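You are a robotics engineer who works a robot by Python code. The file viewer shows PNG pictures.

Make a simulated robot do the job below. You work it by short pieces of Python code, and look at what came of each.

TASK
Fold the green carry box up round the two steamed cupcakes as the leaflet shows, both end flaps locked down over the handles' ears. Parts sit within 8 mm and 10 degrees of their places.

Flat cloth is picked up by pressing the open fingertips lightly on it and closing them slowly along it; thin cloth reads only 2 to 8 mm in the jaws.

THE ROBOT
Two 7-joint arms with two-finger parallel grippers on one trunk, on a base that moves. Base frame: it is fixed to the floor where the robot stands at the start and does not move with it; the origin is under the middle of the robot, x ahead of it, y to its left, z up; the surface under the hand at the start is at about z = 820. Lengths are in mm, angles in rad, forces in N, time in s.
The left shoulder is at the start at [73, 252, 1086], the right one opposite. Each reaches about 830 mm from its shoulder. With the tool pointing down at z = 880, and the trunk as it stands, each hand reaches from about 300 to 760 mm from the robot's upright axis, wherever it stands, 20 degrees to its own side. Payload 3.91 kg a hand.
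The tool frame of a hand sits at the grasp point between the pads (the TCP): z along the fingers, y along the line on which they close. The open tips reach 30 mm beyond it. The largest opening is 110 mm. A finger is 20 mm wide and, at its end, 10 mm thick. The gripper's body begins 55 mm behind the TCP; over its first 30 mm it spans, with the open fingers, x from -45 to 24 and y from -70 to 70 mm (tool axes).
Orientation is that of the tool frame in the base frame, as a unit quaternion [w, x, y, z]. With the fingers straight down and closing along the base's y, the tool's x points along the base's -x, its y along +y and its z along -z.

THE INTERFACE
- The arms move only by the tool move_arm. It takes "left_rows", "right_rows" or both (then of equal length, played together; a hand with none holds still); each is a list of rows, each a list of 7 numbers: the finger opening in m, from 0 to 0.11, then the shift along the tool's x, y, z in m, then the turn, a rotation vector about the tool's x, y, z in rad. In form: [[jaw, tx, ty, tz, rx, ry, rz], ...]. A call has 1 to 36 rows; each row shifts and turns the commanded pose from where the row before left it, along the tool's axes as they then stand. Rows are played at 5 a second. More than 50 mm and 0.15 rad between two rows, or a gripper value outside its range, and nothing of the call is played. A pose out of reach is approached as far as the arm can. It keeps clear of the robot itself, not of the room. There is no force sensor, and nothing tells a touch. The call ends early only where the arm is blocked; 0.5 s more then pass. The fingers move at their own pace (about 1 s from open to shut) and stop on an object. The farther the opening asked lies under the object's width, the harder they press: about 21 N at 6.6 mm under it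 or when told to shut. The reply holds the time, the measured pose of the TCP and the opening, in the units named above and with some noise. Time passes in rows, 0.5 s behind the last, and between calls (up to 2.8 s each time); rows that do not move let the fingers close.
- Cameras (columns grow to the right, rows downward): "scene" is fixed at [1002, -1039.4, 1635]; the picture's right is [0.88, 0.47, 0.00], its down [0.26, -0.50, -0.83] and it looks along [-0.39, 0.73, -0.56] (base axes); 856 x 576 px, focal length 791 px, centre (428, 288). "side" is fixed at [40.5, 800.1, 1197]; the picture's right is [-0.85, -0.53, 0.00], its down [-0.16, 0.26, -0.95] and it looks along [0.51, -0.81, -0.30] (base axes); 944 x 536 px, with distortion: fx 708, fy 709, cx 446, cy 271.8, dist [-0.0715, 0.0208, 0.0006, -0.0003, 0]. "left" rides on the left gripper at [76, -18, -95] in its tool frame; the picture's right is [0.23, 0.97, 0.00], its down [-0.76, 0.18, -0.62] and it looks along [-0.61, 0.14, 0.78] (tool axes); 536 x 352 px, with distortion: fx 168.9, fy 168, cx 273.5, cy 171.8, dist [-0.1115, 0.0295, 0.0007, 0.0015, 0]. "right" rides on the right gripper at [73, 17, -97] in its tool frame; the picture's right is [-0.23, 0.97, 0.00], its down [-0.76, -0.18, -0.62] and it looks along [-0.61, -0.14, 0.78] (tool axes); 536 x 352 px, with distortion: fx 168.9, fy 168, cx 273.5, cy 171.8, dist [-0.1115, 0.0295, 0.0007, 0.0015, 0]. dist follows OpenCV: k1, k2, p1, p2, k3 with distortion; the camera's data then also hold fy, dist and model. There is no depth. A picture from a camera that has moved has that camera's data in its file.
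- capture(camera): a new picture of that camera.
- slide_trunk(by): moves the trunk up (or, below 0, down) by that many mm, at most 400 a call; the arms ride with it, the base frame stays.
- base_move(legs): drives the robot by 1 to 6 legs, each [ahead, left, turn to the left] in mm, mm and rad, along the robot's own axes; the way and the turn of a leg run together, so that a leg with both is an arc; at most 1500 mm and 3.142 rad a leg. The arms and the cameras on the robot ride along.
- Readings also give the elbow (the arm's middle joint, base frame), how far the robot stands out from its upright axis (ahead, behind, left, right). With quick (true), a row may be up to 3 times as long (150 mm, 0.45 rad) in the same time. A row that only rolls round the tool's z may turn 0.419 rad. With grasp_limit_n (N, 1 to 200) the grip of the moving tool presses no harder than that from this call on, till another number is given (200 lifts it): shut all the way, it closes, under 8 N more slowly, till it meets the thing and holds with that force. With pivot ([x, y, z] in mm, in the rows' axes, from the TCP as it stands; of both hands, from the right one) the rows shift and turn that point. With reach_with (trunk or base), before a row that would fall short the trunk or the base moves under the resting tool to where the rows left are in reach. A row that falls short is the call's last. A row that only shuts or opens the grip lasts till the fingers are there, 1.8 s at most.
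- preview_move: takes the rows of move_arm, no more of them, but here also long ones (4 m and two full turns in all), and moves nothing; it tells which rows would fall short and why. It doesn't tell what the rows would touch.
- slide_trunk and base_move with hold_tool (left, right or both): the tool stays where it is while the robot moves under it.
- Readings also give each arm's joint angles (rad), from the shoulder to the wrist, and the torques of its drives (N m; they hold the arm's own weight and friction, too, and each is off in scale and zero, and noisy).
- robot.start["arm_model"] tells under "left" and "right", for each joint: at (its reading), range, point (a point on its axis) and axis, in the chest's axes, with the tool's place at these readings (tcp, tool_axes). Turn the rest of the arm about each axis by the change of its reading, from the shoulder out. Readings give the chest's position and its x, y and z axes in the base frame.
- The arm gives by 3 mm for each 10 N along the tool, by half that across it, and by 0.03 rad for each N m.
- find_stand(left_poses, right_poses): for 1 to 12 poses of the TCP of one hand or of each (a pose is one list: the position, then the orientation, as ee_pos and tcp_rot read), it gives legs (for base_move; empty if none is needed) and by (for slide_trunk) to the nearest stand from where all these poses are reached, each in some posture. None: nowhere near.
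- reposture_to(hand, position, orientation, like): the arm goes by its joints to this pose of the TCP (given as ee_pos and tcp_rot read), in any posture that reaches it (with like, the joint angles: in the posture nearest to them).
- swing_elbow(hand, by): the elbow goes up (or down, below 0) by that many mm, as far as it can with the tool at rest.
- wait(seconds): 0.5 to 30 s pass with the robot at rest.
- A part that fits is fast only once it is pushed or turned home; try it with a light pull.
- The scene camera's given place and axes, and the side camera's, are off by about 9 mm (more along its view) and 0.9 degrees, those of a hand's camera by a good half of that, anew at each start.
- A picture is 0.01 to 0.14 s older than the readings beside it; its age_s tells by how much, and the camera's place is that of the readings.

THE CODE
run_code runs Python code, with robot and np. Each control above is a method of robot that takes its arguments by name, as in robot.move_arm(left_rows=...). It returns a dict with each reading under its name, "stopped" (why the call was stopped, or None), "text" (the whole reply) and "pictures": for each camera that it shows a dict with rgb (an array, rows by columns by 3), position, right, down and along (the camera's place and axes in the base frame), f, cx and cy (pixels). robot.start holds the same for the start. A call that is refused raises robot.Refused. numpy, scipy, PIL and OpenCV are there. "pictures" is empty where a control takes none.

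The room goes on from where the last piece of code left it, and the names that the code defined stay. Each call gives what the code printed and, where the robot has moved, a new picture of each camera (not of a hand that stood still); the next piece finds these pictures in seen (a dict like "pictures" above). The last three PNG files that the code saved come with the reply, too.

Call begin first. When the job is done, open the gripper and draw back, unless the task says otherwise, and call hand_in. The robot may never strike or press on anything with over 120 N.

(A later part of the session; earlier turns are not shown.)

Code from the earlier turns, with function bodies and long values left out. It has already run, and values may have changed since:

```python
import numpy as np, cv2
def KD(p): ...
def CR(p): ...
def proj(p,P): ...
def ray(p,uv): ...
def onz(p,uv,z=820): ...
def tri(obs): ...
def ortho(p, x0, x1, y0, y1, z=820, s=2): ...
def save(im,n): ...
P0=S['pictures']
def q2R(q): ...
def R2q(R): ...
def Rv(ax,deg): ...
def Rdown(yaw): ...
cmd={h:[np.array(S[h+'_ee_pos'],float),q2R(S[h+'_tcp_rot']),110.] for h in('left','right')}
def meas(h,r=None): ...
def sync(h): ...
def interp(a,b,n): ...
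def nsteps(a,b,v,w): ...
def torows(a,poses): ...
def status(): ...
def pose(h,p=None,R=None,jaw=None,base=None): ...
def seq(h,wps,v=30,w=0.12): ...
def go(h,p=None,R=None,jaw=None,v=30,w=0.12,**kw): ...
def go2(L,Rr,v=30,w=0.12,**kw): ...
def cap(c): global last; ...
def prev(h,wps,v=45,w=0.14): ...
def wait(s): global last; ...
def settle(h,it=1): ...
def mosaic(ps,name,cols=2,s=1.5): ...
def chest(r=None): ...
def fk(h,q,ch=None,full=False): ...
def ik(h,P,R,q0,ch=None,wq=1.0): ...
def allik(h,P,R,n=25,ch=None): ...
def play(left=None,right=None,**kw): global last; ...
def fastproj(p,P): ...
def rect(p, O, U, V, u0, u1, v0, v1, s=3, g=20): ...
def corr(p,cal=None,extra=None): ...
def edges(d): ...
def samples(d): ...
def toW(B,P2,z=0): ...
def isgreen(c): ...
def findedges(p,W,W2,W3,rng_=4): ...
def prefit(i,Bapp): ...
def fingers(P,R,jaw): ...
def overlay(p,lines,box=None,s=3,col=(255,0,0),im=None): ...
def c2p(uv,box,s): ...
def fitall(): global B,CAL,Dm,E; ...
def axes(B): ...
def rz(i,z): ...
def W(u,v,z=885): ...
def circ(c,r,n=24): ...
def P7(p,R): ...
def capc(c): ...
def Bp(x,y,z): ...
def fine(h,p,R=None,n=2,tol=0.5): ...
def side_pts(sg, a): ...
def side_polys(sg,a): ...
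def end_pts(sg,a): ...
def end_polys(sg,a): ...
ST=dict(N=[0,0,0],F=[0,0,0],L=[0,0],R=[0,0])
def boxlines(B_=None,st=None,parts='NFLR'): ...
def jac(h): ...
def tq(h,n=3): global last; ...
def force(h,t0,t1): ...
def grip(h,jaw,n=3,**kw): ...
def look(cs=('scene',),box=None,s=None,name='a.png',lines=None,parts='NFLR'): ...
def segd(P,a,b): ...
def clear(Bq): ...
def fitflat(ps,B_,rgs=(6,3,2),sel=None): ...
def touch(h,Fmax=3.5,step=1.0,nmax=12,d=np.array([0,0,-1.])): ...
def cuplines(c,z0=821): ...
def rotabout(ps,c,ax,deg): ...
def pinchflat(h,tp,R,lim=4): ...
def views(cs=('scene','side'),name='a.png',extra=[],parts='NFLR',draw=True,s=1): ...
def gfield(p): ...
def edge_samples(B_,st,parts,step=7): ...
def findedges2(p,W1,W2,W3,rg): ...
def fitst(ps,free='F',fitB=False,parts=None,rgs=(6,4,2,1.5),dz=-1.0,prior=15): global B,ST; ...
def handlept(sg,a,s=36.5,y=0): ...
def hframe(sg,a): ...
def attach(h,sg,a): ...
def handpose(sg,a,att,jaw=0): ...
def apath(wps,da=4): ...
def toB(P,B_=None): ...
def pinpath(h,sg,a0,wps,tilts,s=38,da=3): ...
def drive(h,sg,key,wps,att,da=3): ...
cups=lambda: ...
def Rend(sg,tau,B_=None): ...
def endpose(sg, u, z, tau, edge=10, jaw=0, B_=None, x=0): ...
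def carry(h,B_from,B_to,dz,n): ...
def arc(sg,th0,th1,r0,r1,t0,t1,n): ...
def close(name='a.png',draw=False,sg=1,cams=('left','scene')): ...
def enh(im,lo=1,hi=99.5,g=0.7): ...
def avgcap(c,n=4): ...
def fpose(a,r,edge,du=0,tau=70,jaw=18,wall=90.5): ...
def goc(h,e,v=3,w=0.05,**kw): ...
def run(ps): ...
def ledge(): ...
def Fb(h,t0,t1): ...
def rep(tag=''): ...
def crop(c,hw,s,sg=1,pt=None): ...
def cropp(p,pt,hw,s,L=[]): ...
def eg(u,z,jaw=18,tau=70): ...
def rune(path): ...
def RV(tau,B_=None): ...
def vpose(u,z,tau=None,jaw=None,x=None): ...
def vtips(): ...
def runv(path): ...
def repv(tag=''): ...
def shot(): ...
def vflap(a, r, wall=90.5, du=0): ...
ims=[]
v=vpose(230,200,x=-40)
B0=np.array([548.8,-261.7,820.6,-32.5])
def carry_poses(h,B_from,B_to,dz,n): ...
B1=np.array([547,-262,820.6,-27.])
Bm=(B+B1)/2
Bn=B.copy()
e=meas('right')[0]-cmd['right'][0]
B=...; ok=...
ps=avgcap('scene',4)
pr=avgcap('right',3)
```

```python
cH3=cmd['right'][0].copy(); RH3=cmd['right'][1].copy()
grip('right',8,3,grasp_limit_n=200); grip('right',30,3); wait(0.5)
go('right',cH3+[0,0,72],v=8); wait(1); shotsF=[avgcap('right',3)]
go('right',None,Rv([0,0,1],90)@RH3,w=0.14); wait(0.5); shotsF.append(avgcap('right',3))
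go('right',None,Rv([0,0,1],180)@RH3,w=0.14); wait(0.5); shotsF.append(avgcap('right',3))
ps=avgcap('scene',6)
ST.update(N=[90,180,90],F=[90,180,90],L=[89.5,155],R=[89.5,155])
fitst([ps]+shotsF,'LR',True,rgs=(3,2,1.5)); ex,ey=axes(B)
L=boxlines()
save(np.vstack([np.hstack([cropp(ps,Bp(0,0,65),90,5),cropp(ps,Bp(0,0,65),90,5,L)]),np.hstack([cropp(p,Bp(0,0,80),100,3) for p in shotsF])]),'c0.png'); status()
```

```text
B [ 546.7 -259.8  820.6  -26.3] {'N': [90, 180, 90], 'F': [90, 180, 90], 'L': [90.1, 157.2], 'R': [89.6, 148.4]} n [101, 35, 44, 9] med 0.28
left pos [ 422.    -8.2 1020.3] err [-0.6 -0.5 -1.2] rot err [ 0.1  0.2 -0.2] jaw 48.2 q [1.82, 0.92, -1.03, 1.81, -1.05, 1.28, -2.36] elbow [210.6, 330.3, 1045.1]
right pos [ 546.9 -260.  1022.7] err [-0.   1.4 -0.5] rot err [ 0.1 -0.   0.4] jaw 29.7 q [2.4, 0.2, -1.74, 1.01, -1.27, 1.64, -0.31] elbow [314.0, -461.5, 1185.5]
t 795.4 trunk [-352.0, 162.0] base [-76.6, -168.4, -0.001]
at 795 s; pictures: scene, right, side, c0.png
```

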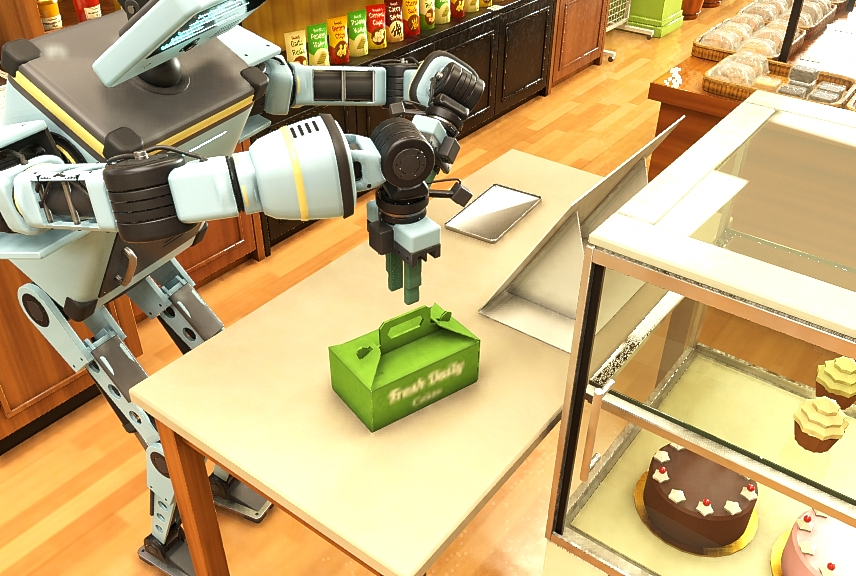

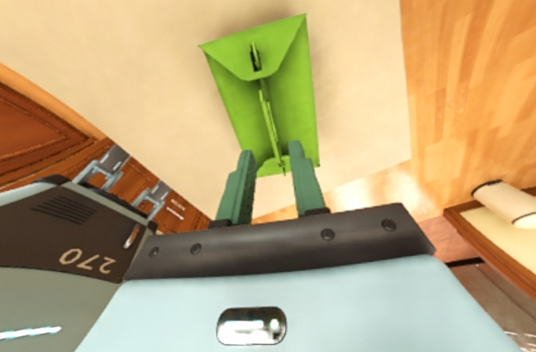

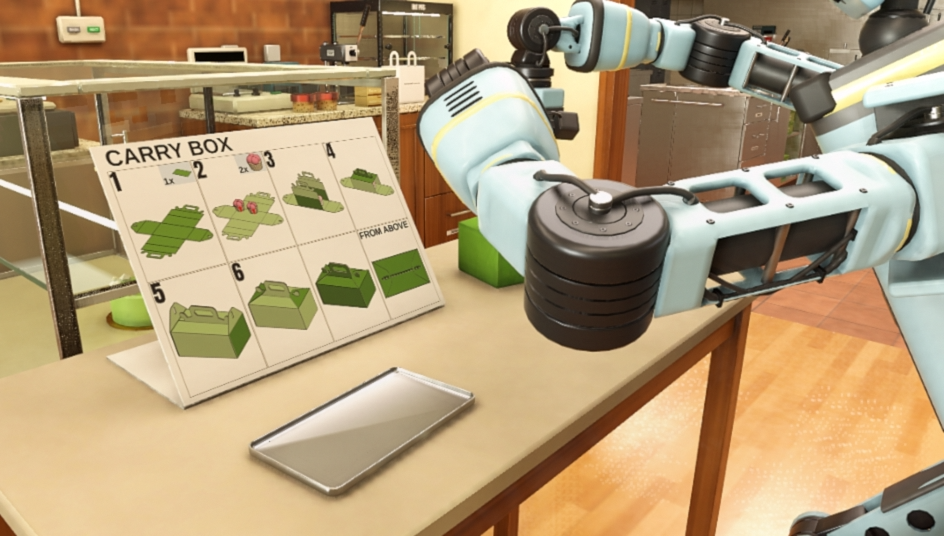

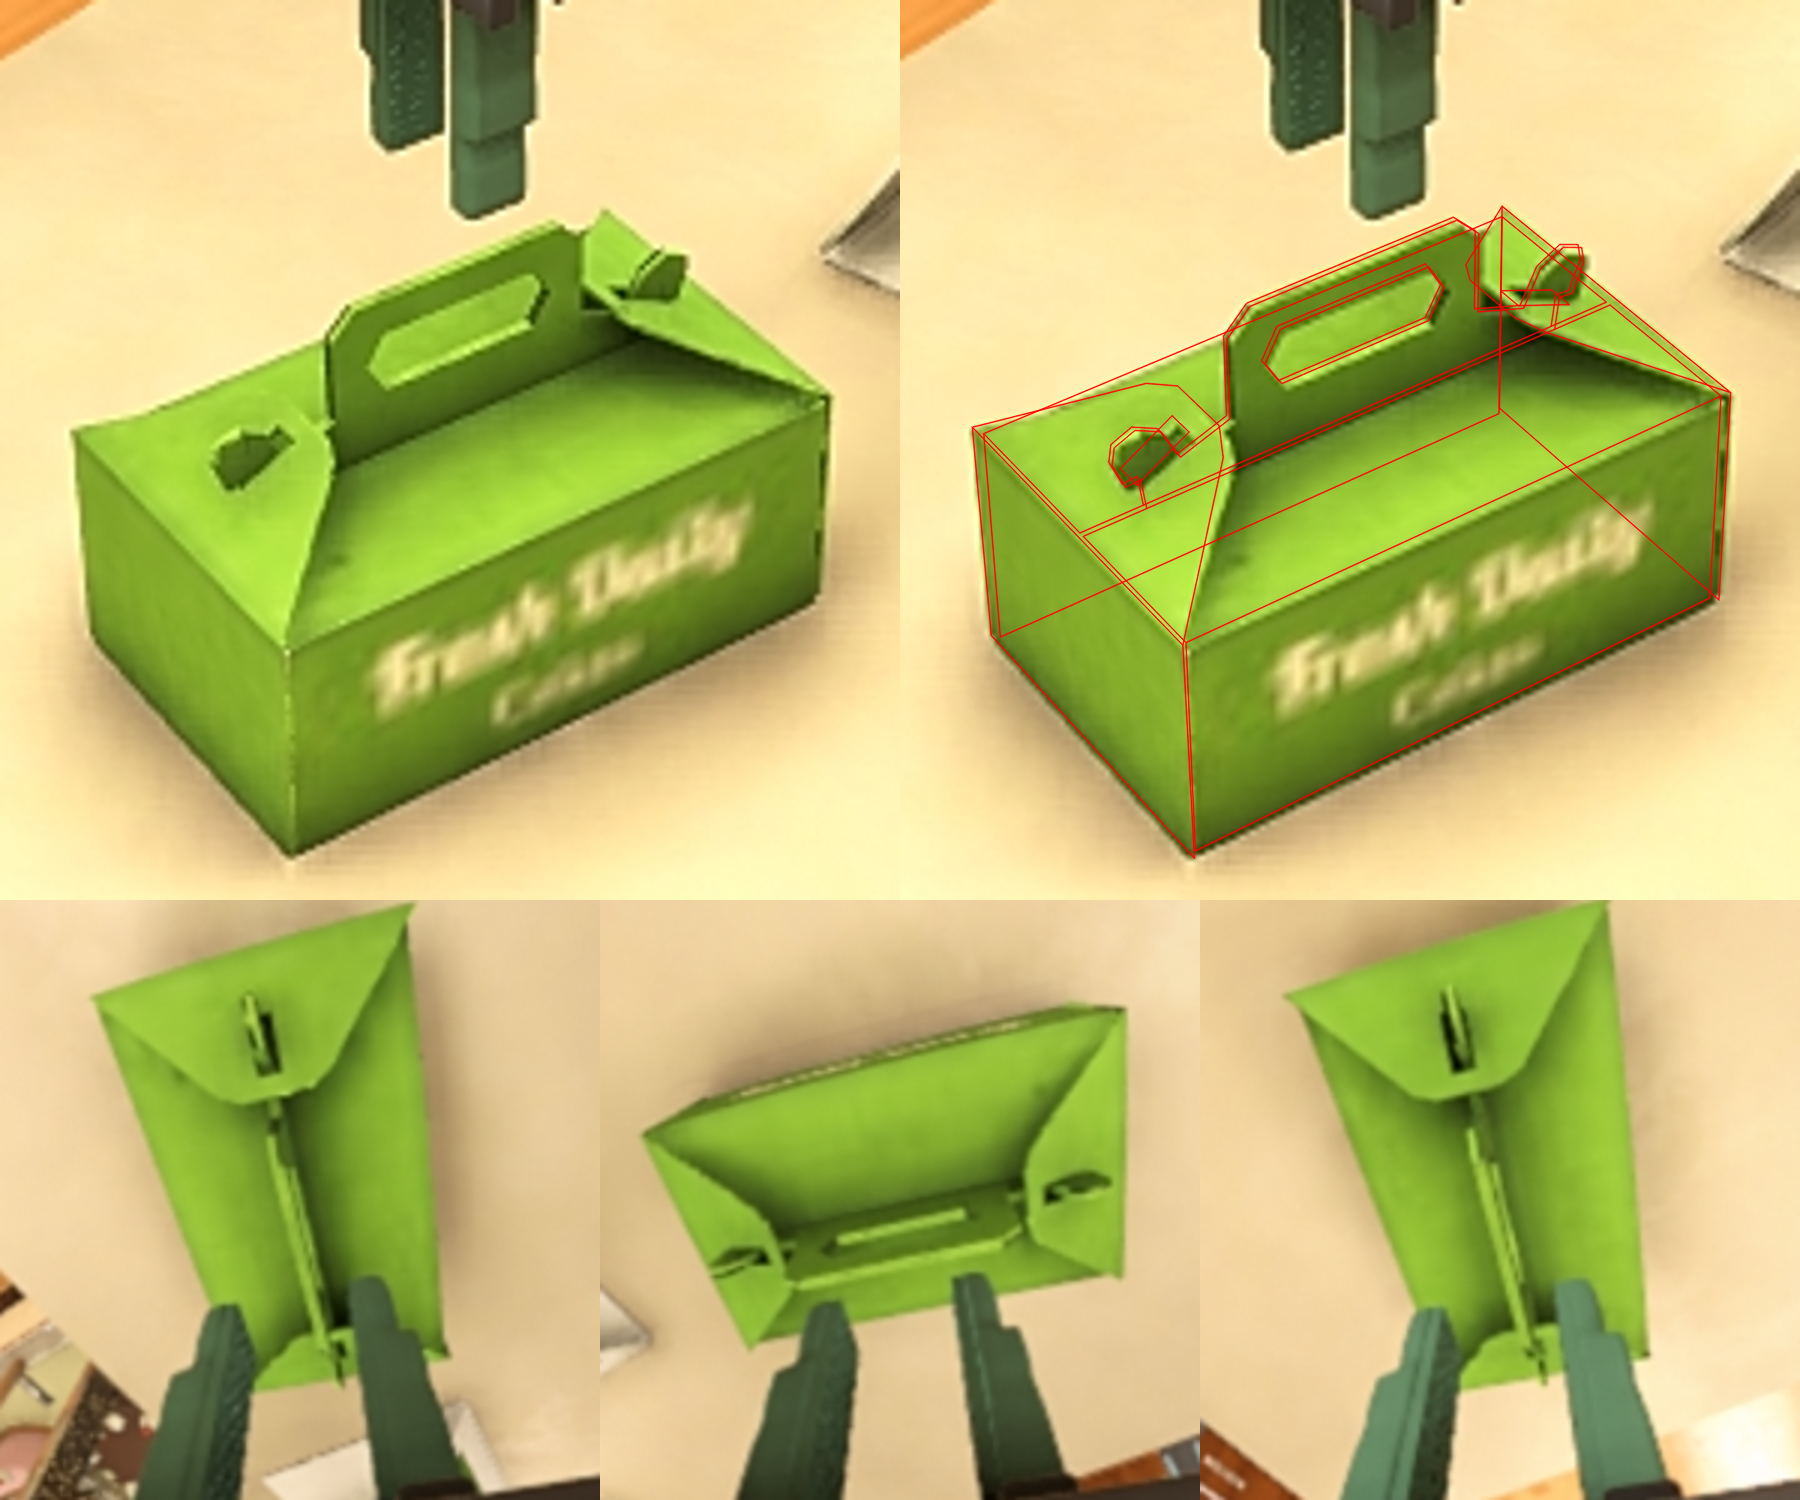

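```python
go('right',cmd['right'][0]+[0,0,30],v=15)
go('right',[400,-330,1060],jaw=80,v=25)
go('left',[360,120,1090],jaw=80,v=25)
p_a=avgcap('scene',4); wait(30); ps=avgcap('scene',8)
rows=[]
for sg,k in ((-1,'R'),(1,'L')):
    r=[]
    for a in (151,155,159):
        st={kk:list(v) for kk,v in ST.items()}; st[k]=[90,a]
        r.append(cropp(ps,Bp(8,sg*70,90),37,8,boxlines(B+[0,0,-1,0],st,k)))
    rows.append(np.hstack(r))
d=np.abs(ps['rgb'].astype(int)-p_a['rgb'].astype(int)).astype(np.uint8)
q=dict(ps); q['rgb']=np.clip(d.astype(int)*4,0,255).astype(np.uint8)
rows.append(np.hstack([cropp(x,Bp(0,0,65),74,4) for x in (p_a,ps,q)]))
save(np.vstack(rows),'c0.png'); status()
```

```text
left pos [ 360.6  121.9 1087.9] err [ 0.6  1.9 -2.1] rot err [ 0.1  0.  -0.1] jaw 79.8 q [1.9, 1.26, -0.93, 1.84, -0.78, 1.51, -2.48] elbow [118.5, 388.5, 1076.2]
right pos [ 402.2 -328.9 1058.5] err [ 2.2  1.1 -1.5] rot err [ 0.  -0.3  0.3] jaw 80.1 q [2.6, 0.63, -1.7, 1.78, -1.16, 1.64, 0.03] elbow [249.4, -595.4, 1213.8]
t 830.1 trunk [-348.0, 166.0] base [-76.6, -168.4, -0.001]
at 830 s; pictures: scene, right, left, side, c0.png
```

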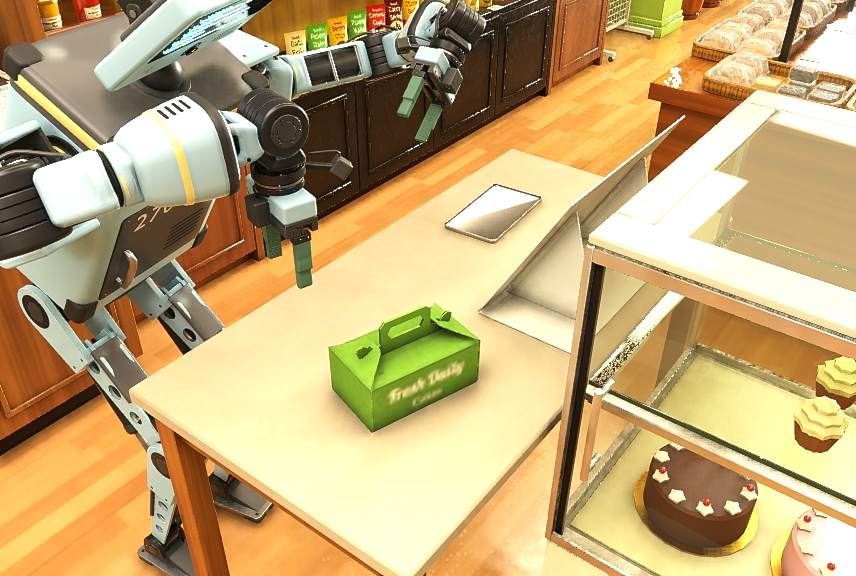

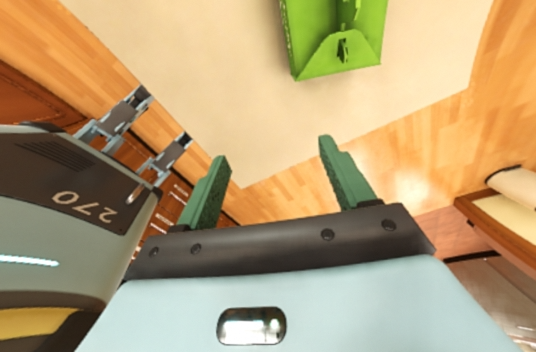

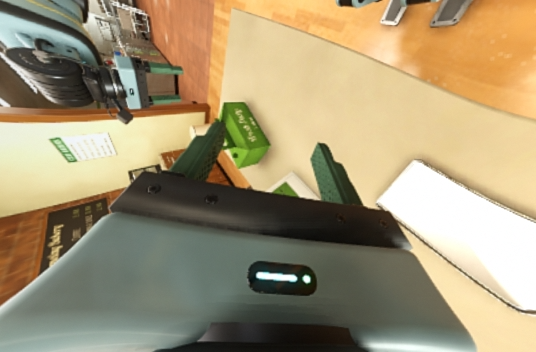

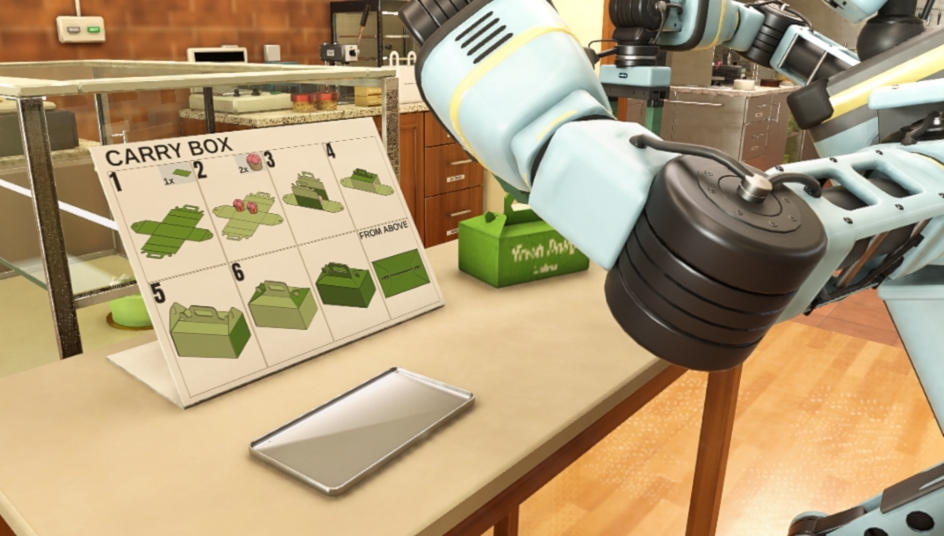

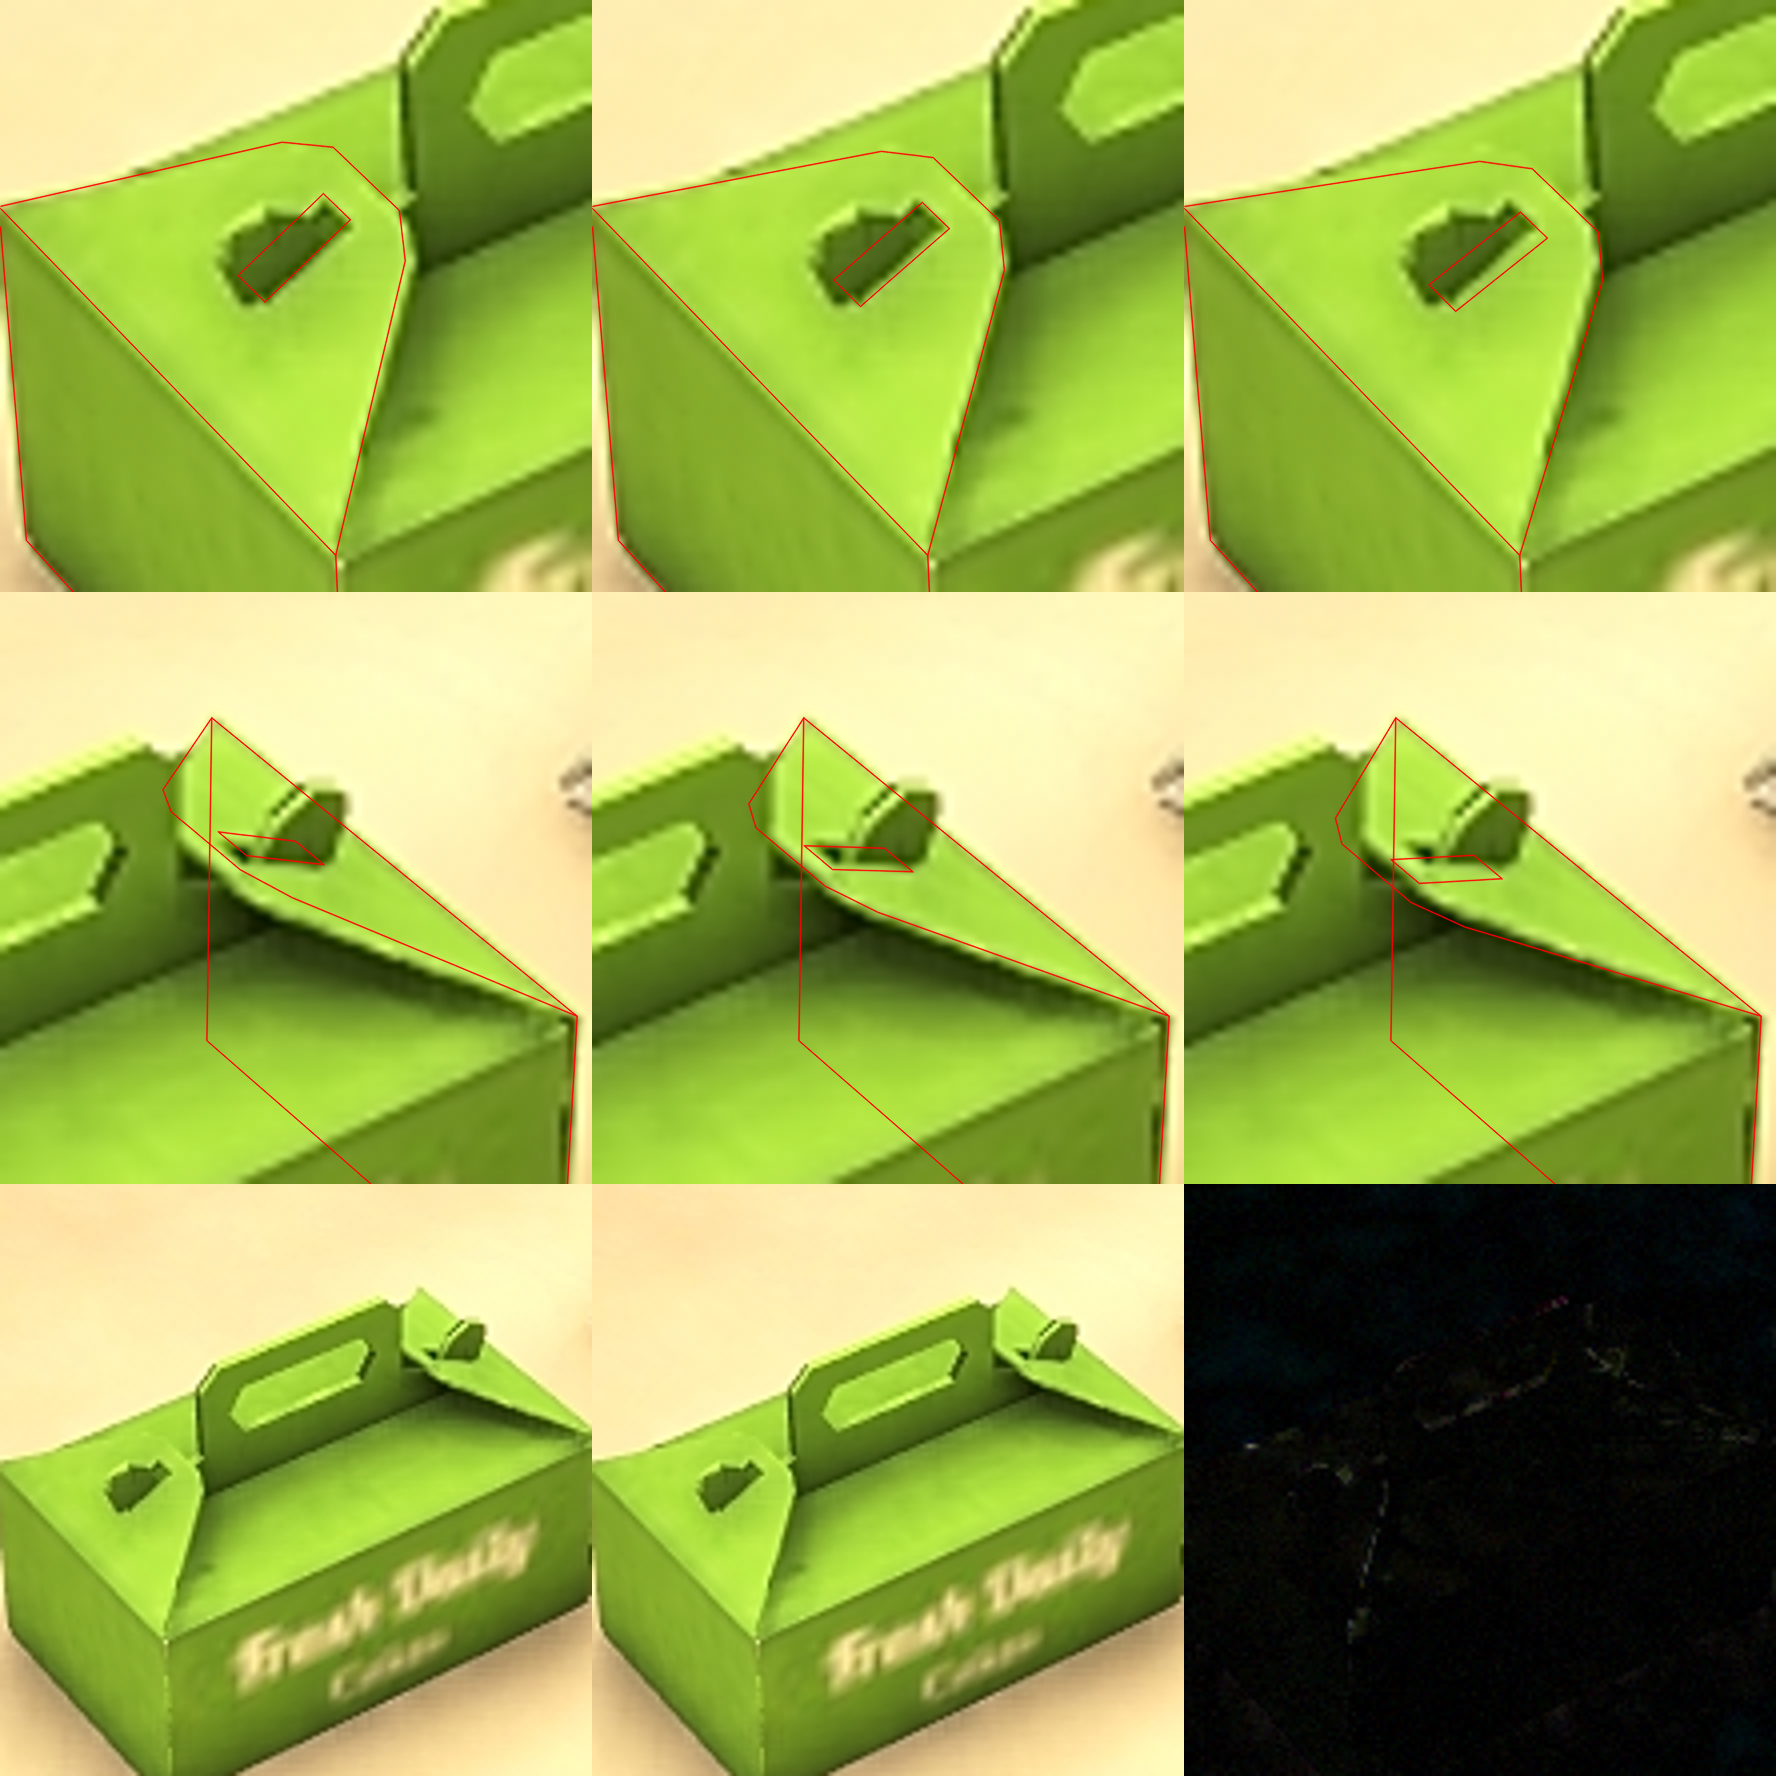

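```python
a=P0['scene']['rgb']; b=capc('scene')['rgb']; c=P0['side']['rgb']; d=capc('side')['rgb']
mix=lambda x,y: ((x.astype(int)+y.astype(int))//2).astype(np.uint8)
save(cv2.resize(mix(a,b),None,fx=1.6,fy=1.6,interpolation=cv2.INTER_CUBIC),'c0.png')
save(cv2.resize(mix(c,d),None,fx=1.6,fy=1.6,interpolation=cv2.INTER_CUBIC),'c1.png')
```

```text
at 830 s; pictures: c0.png, c1.png
```

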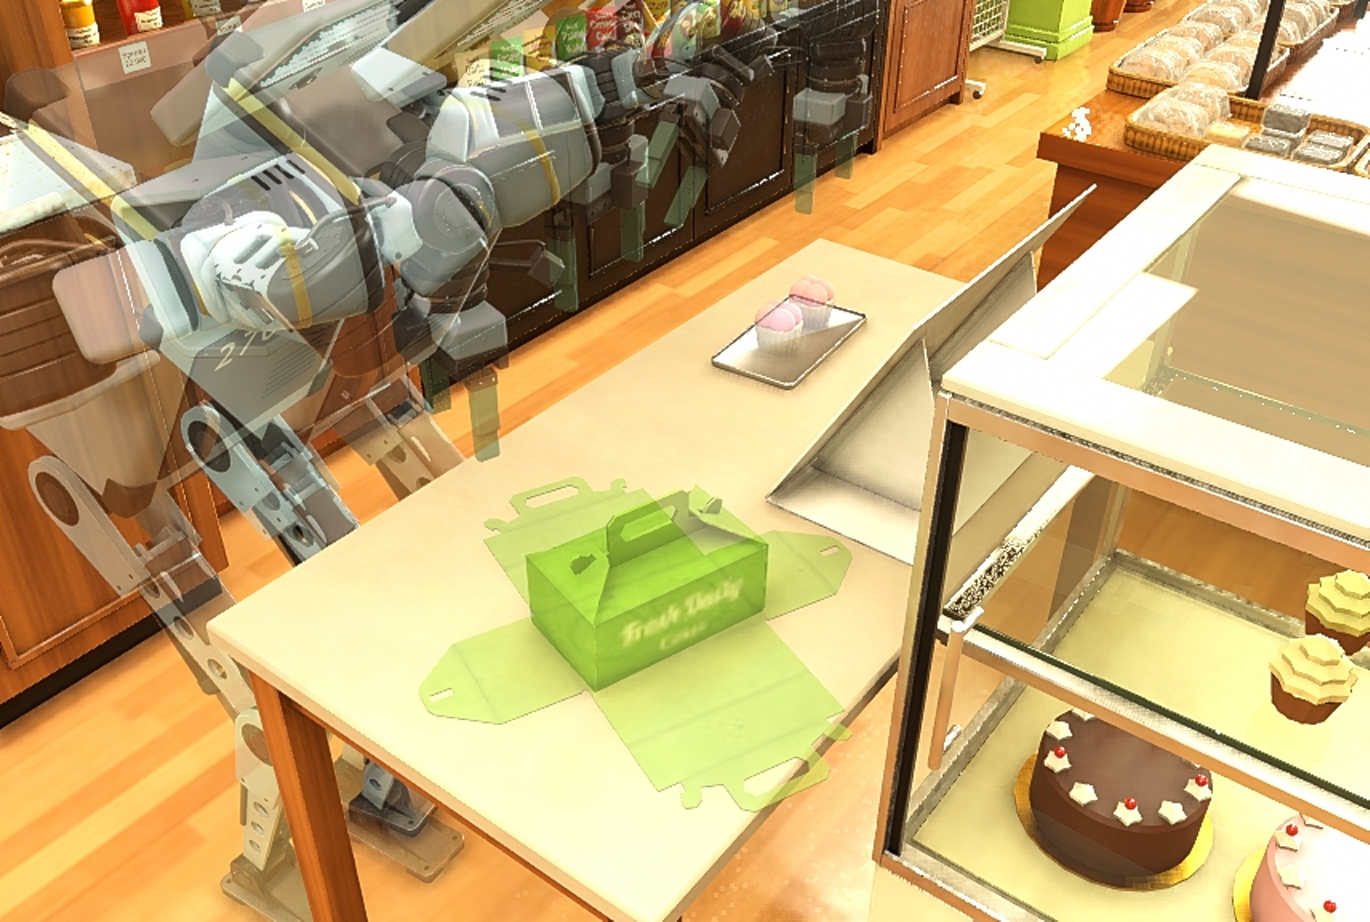

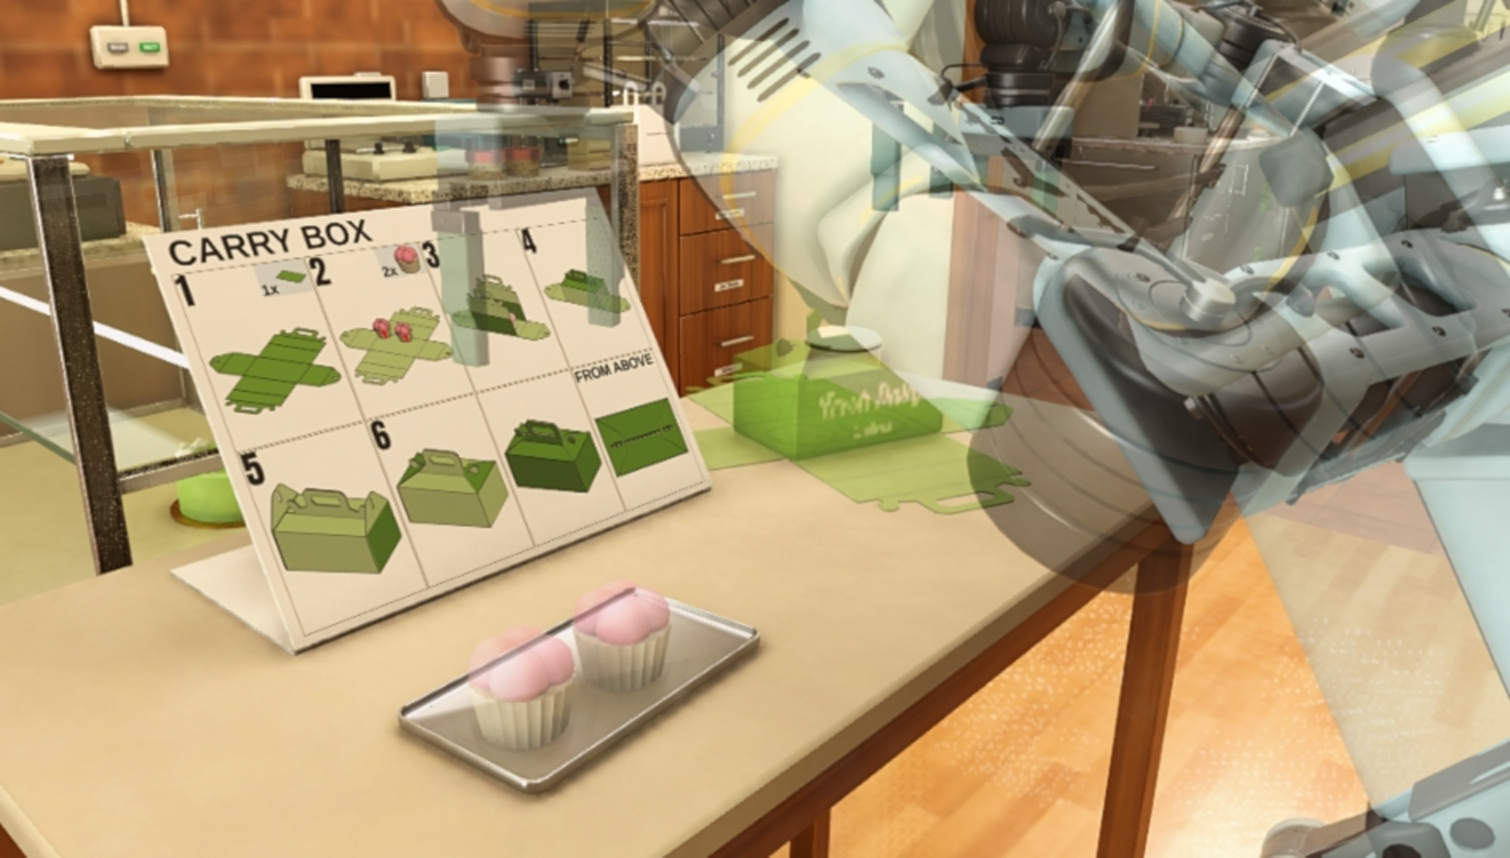

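Request:
hand_in()

```text
Handed in.
```

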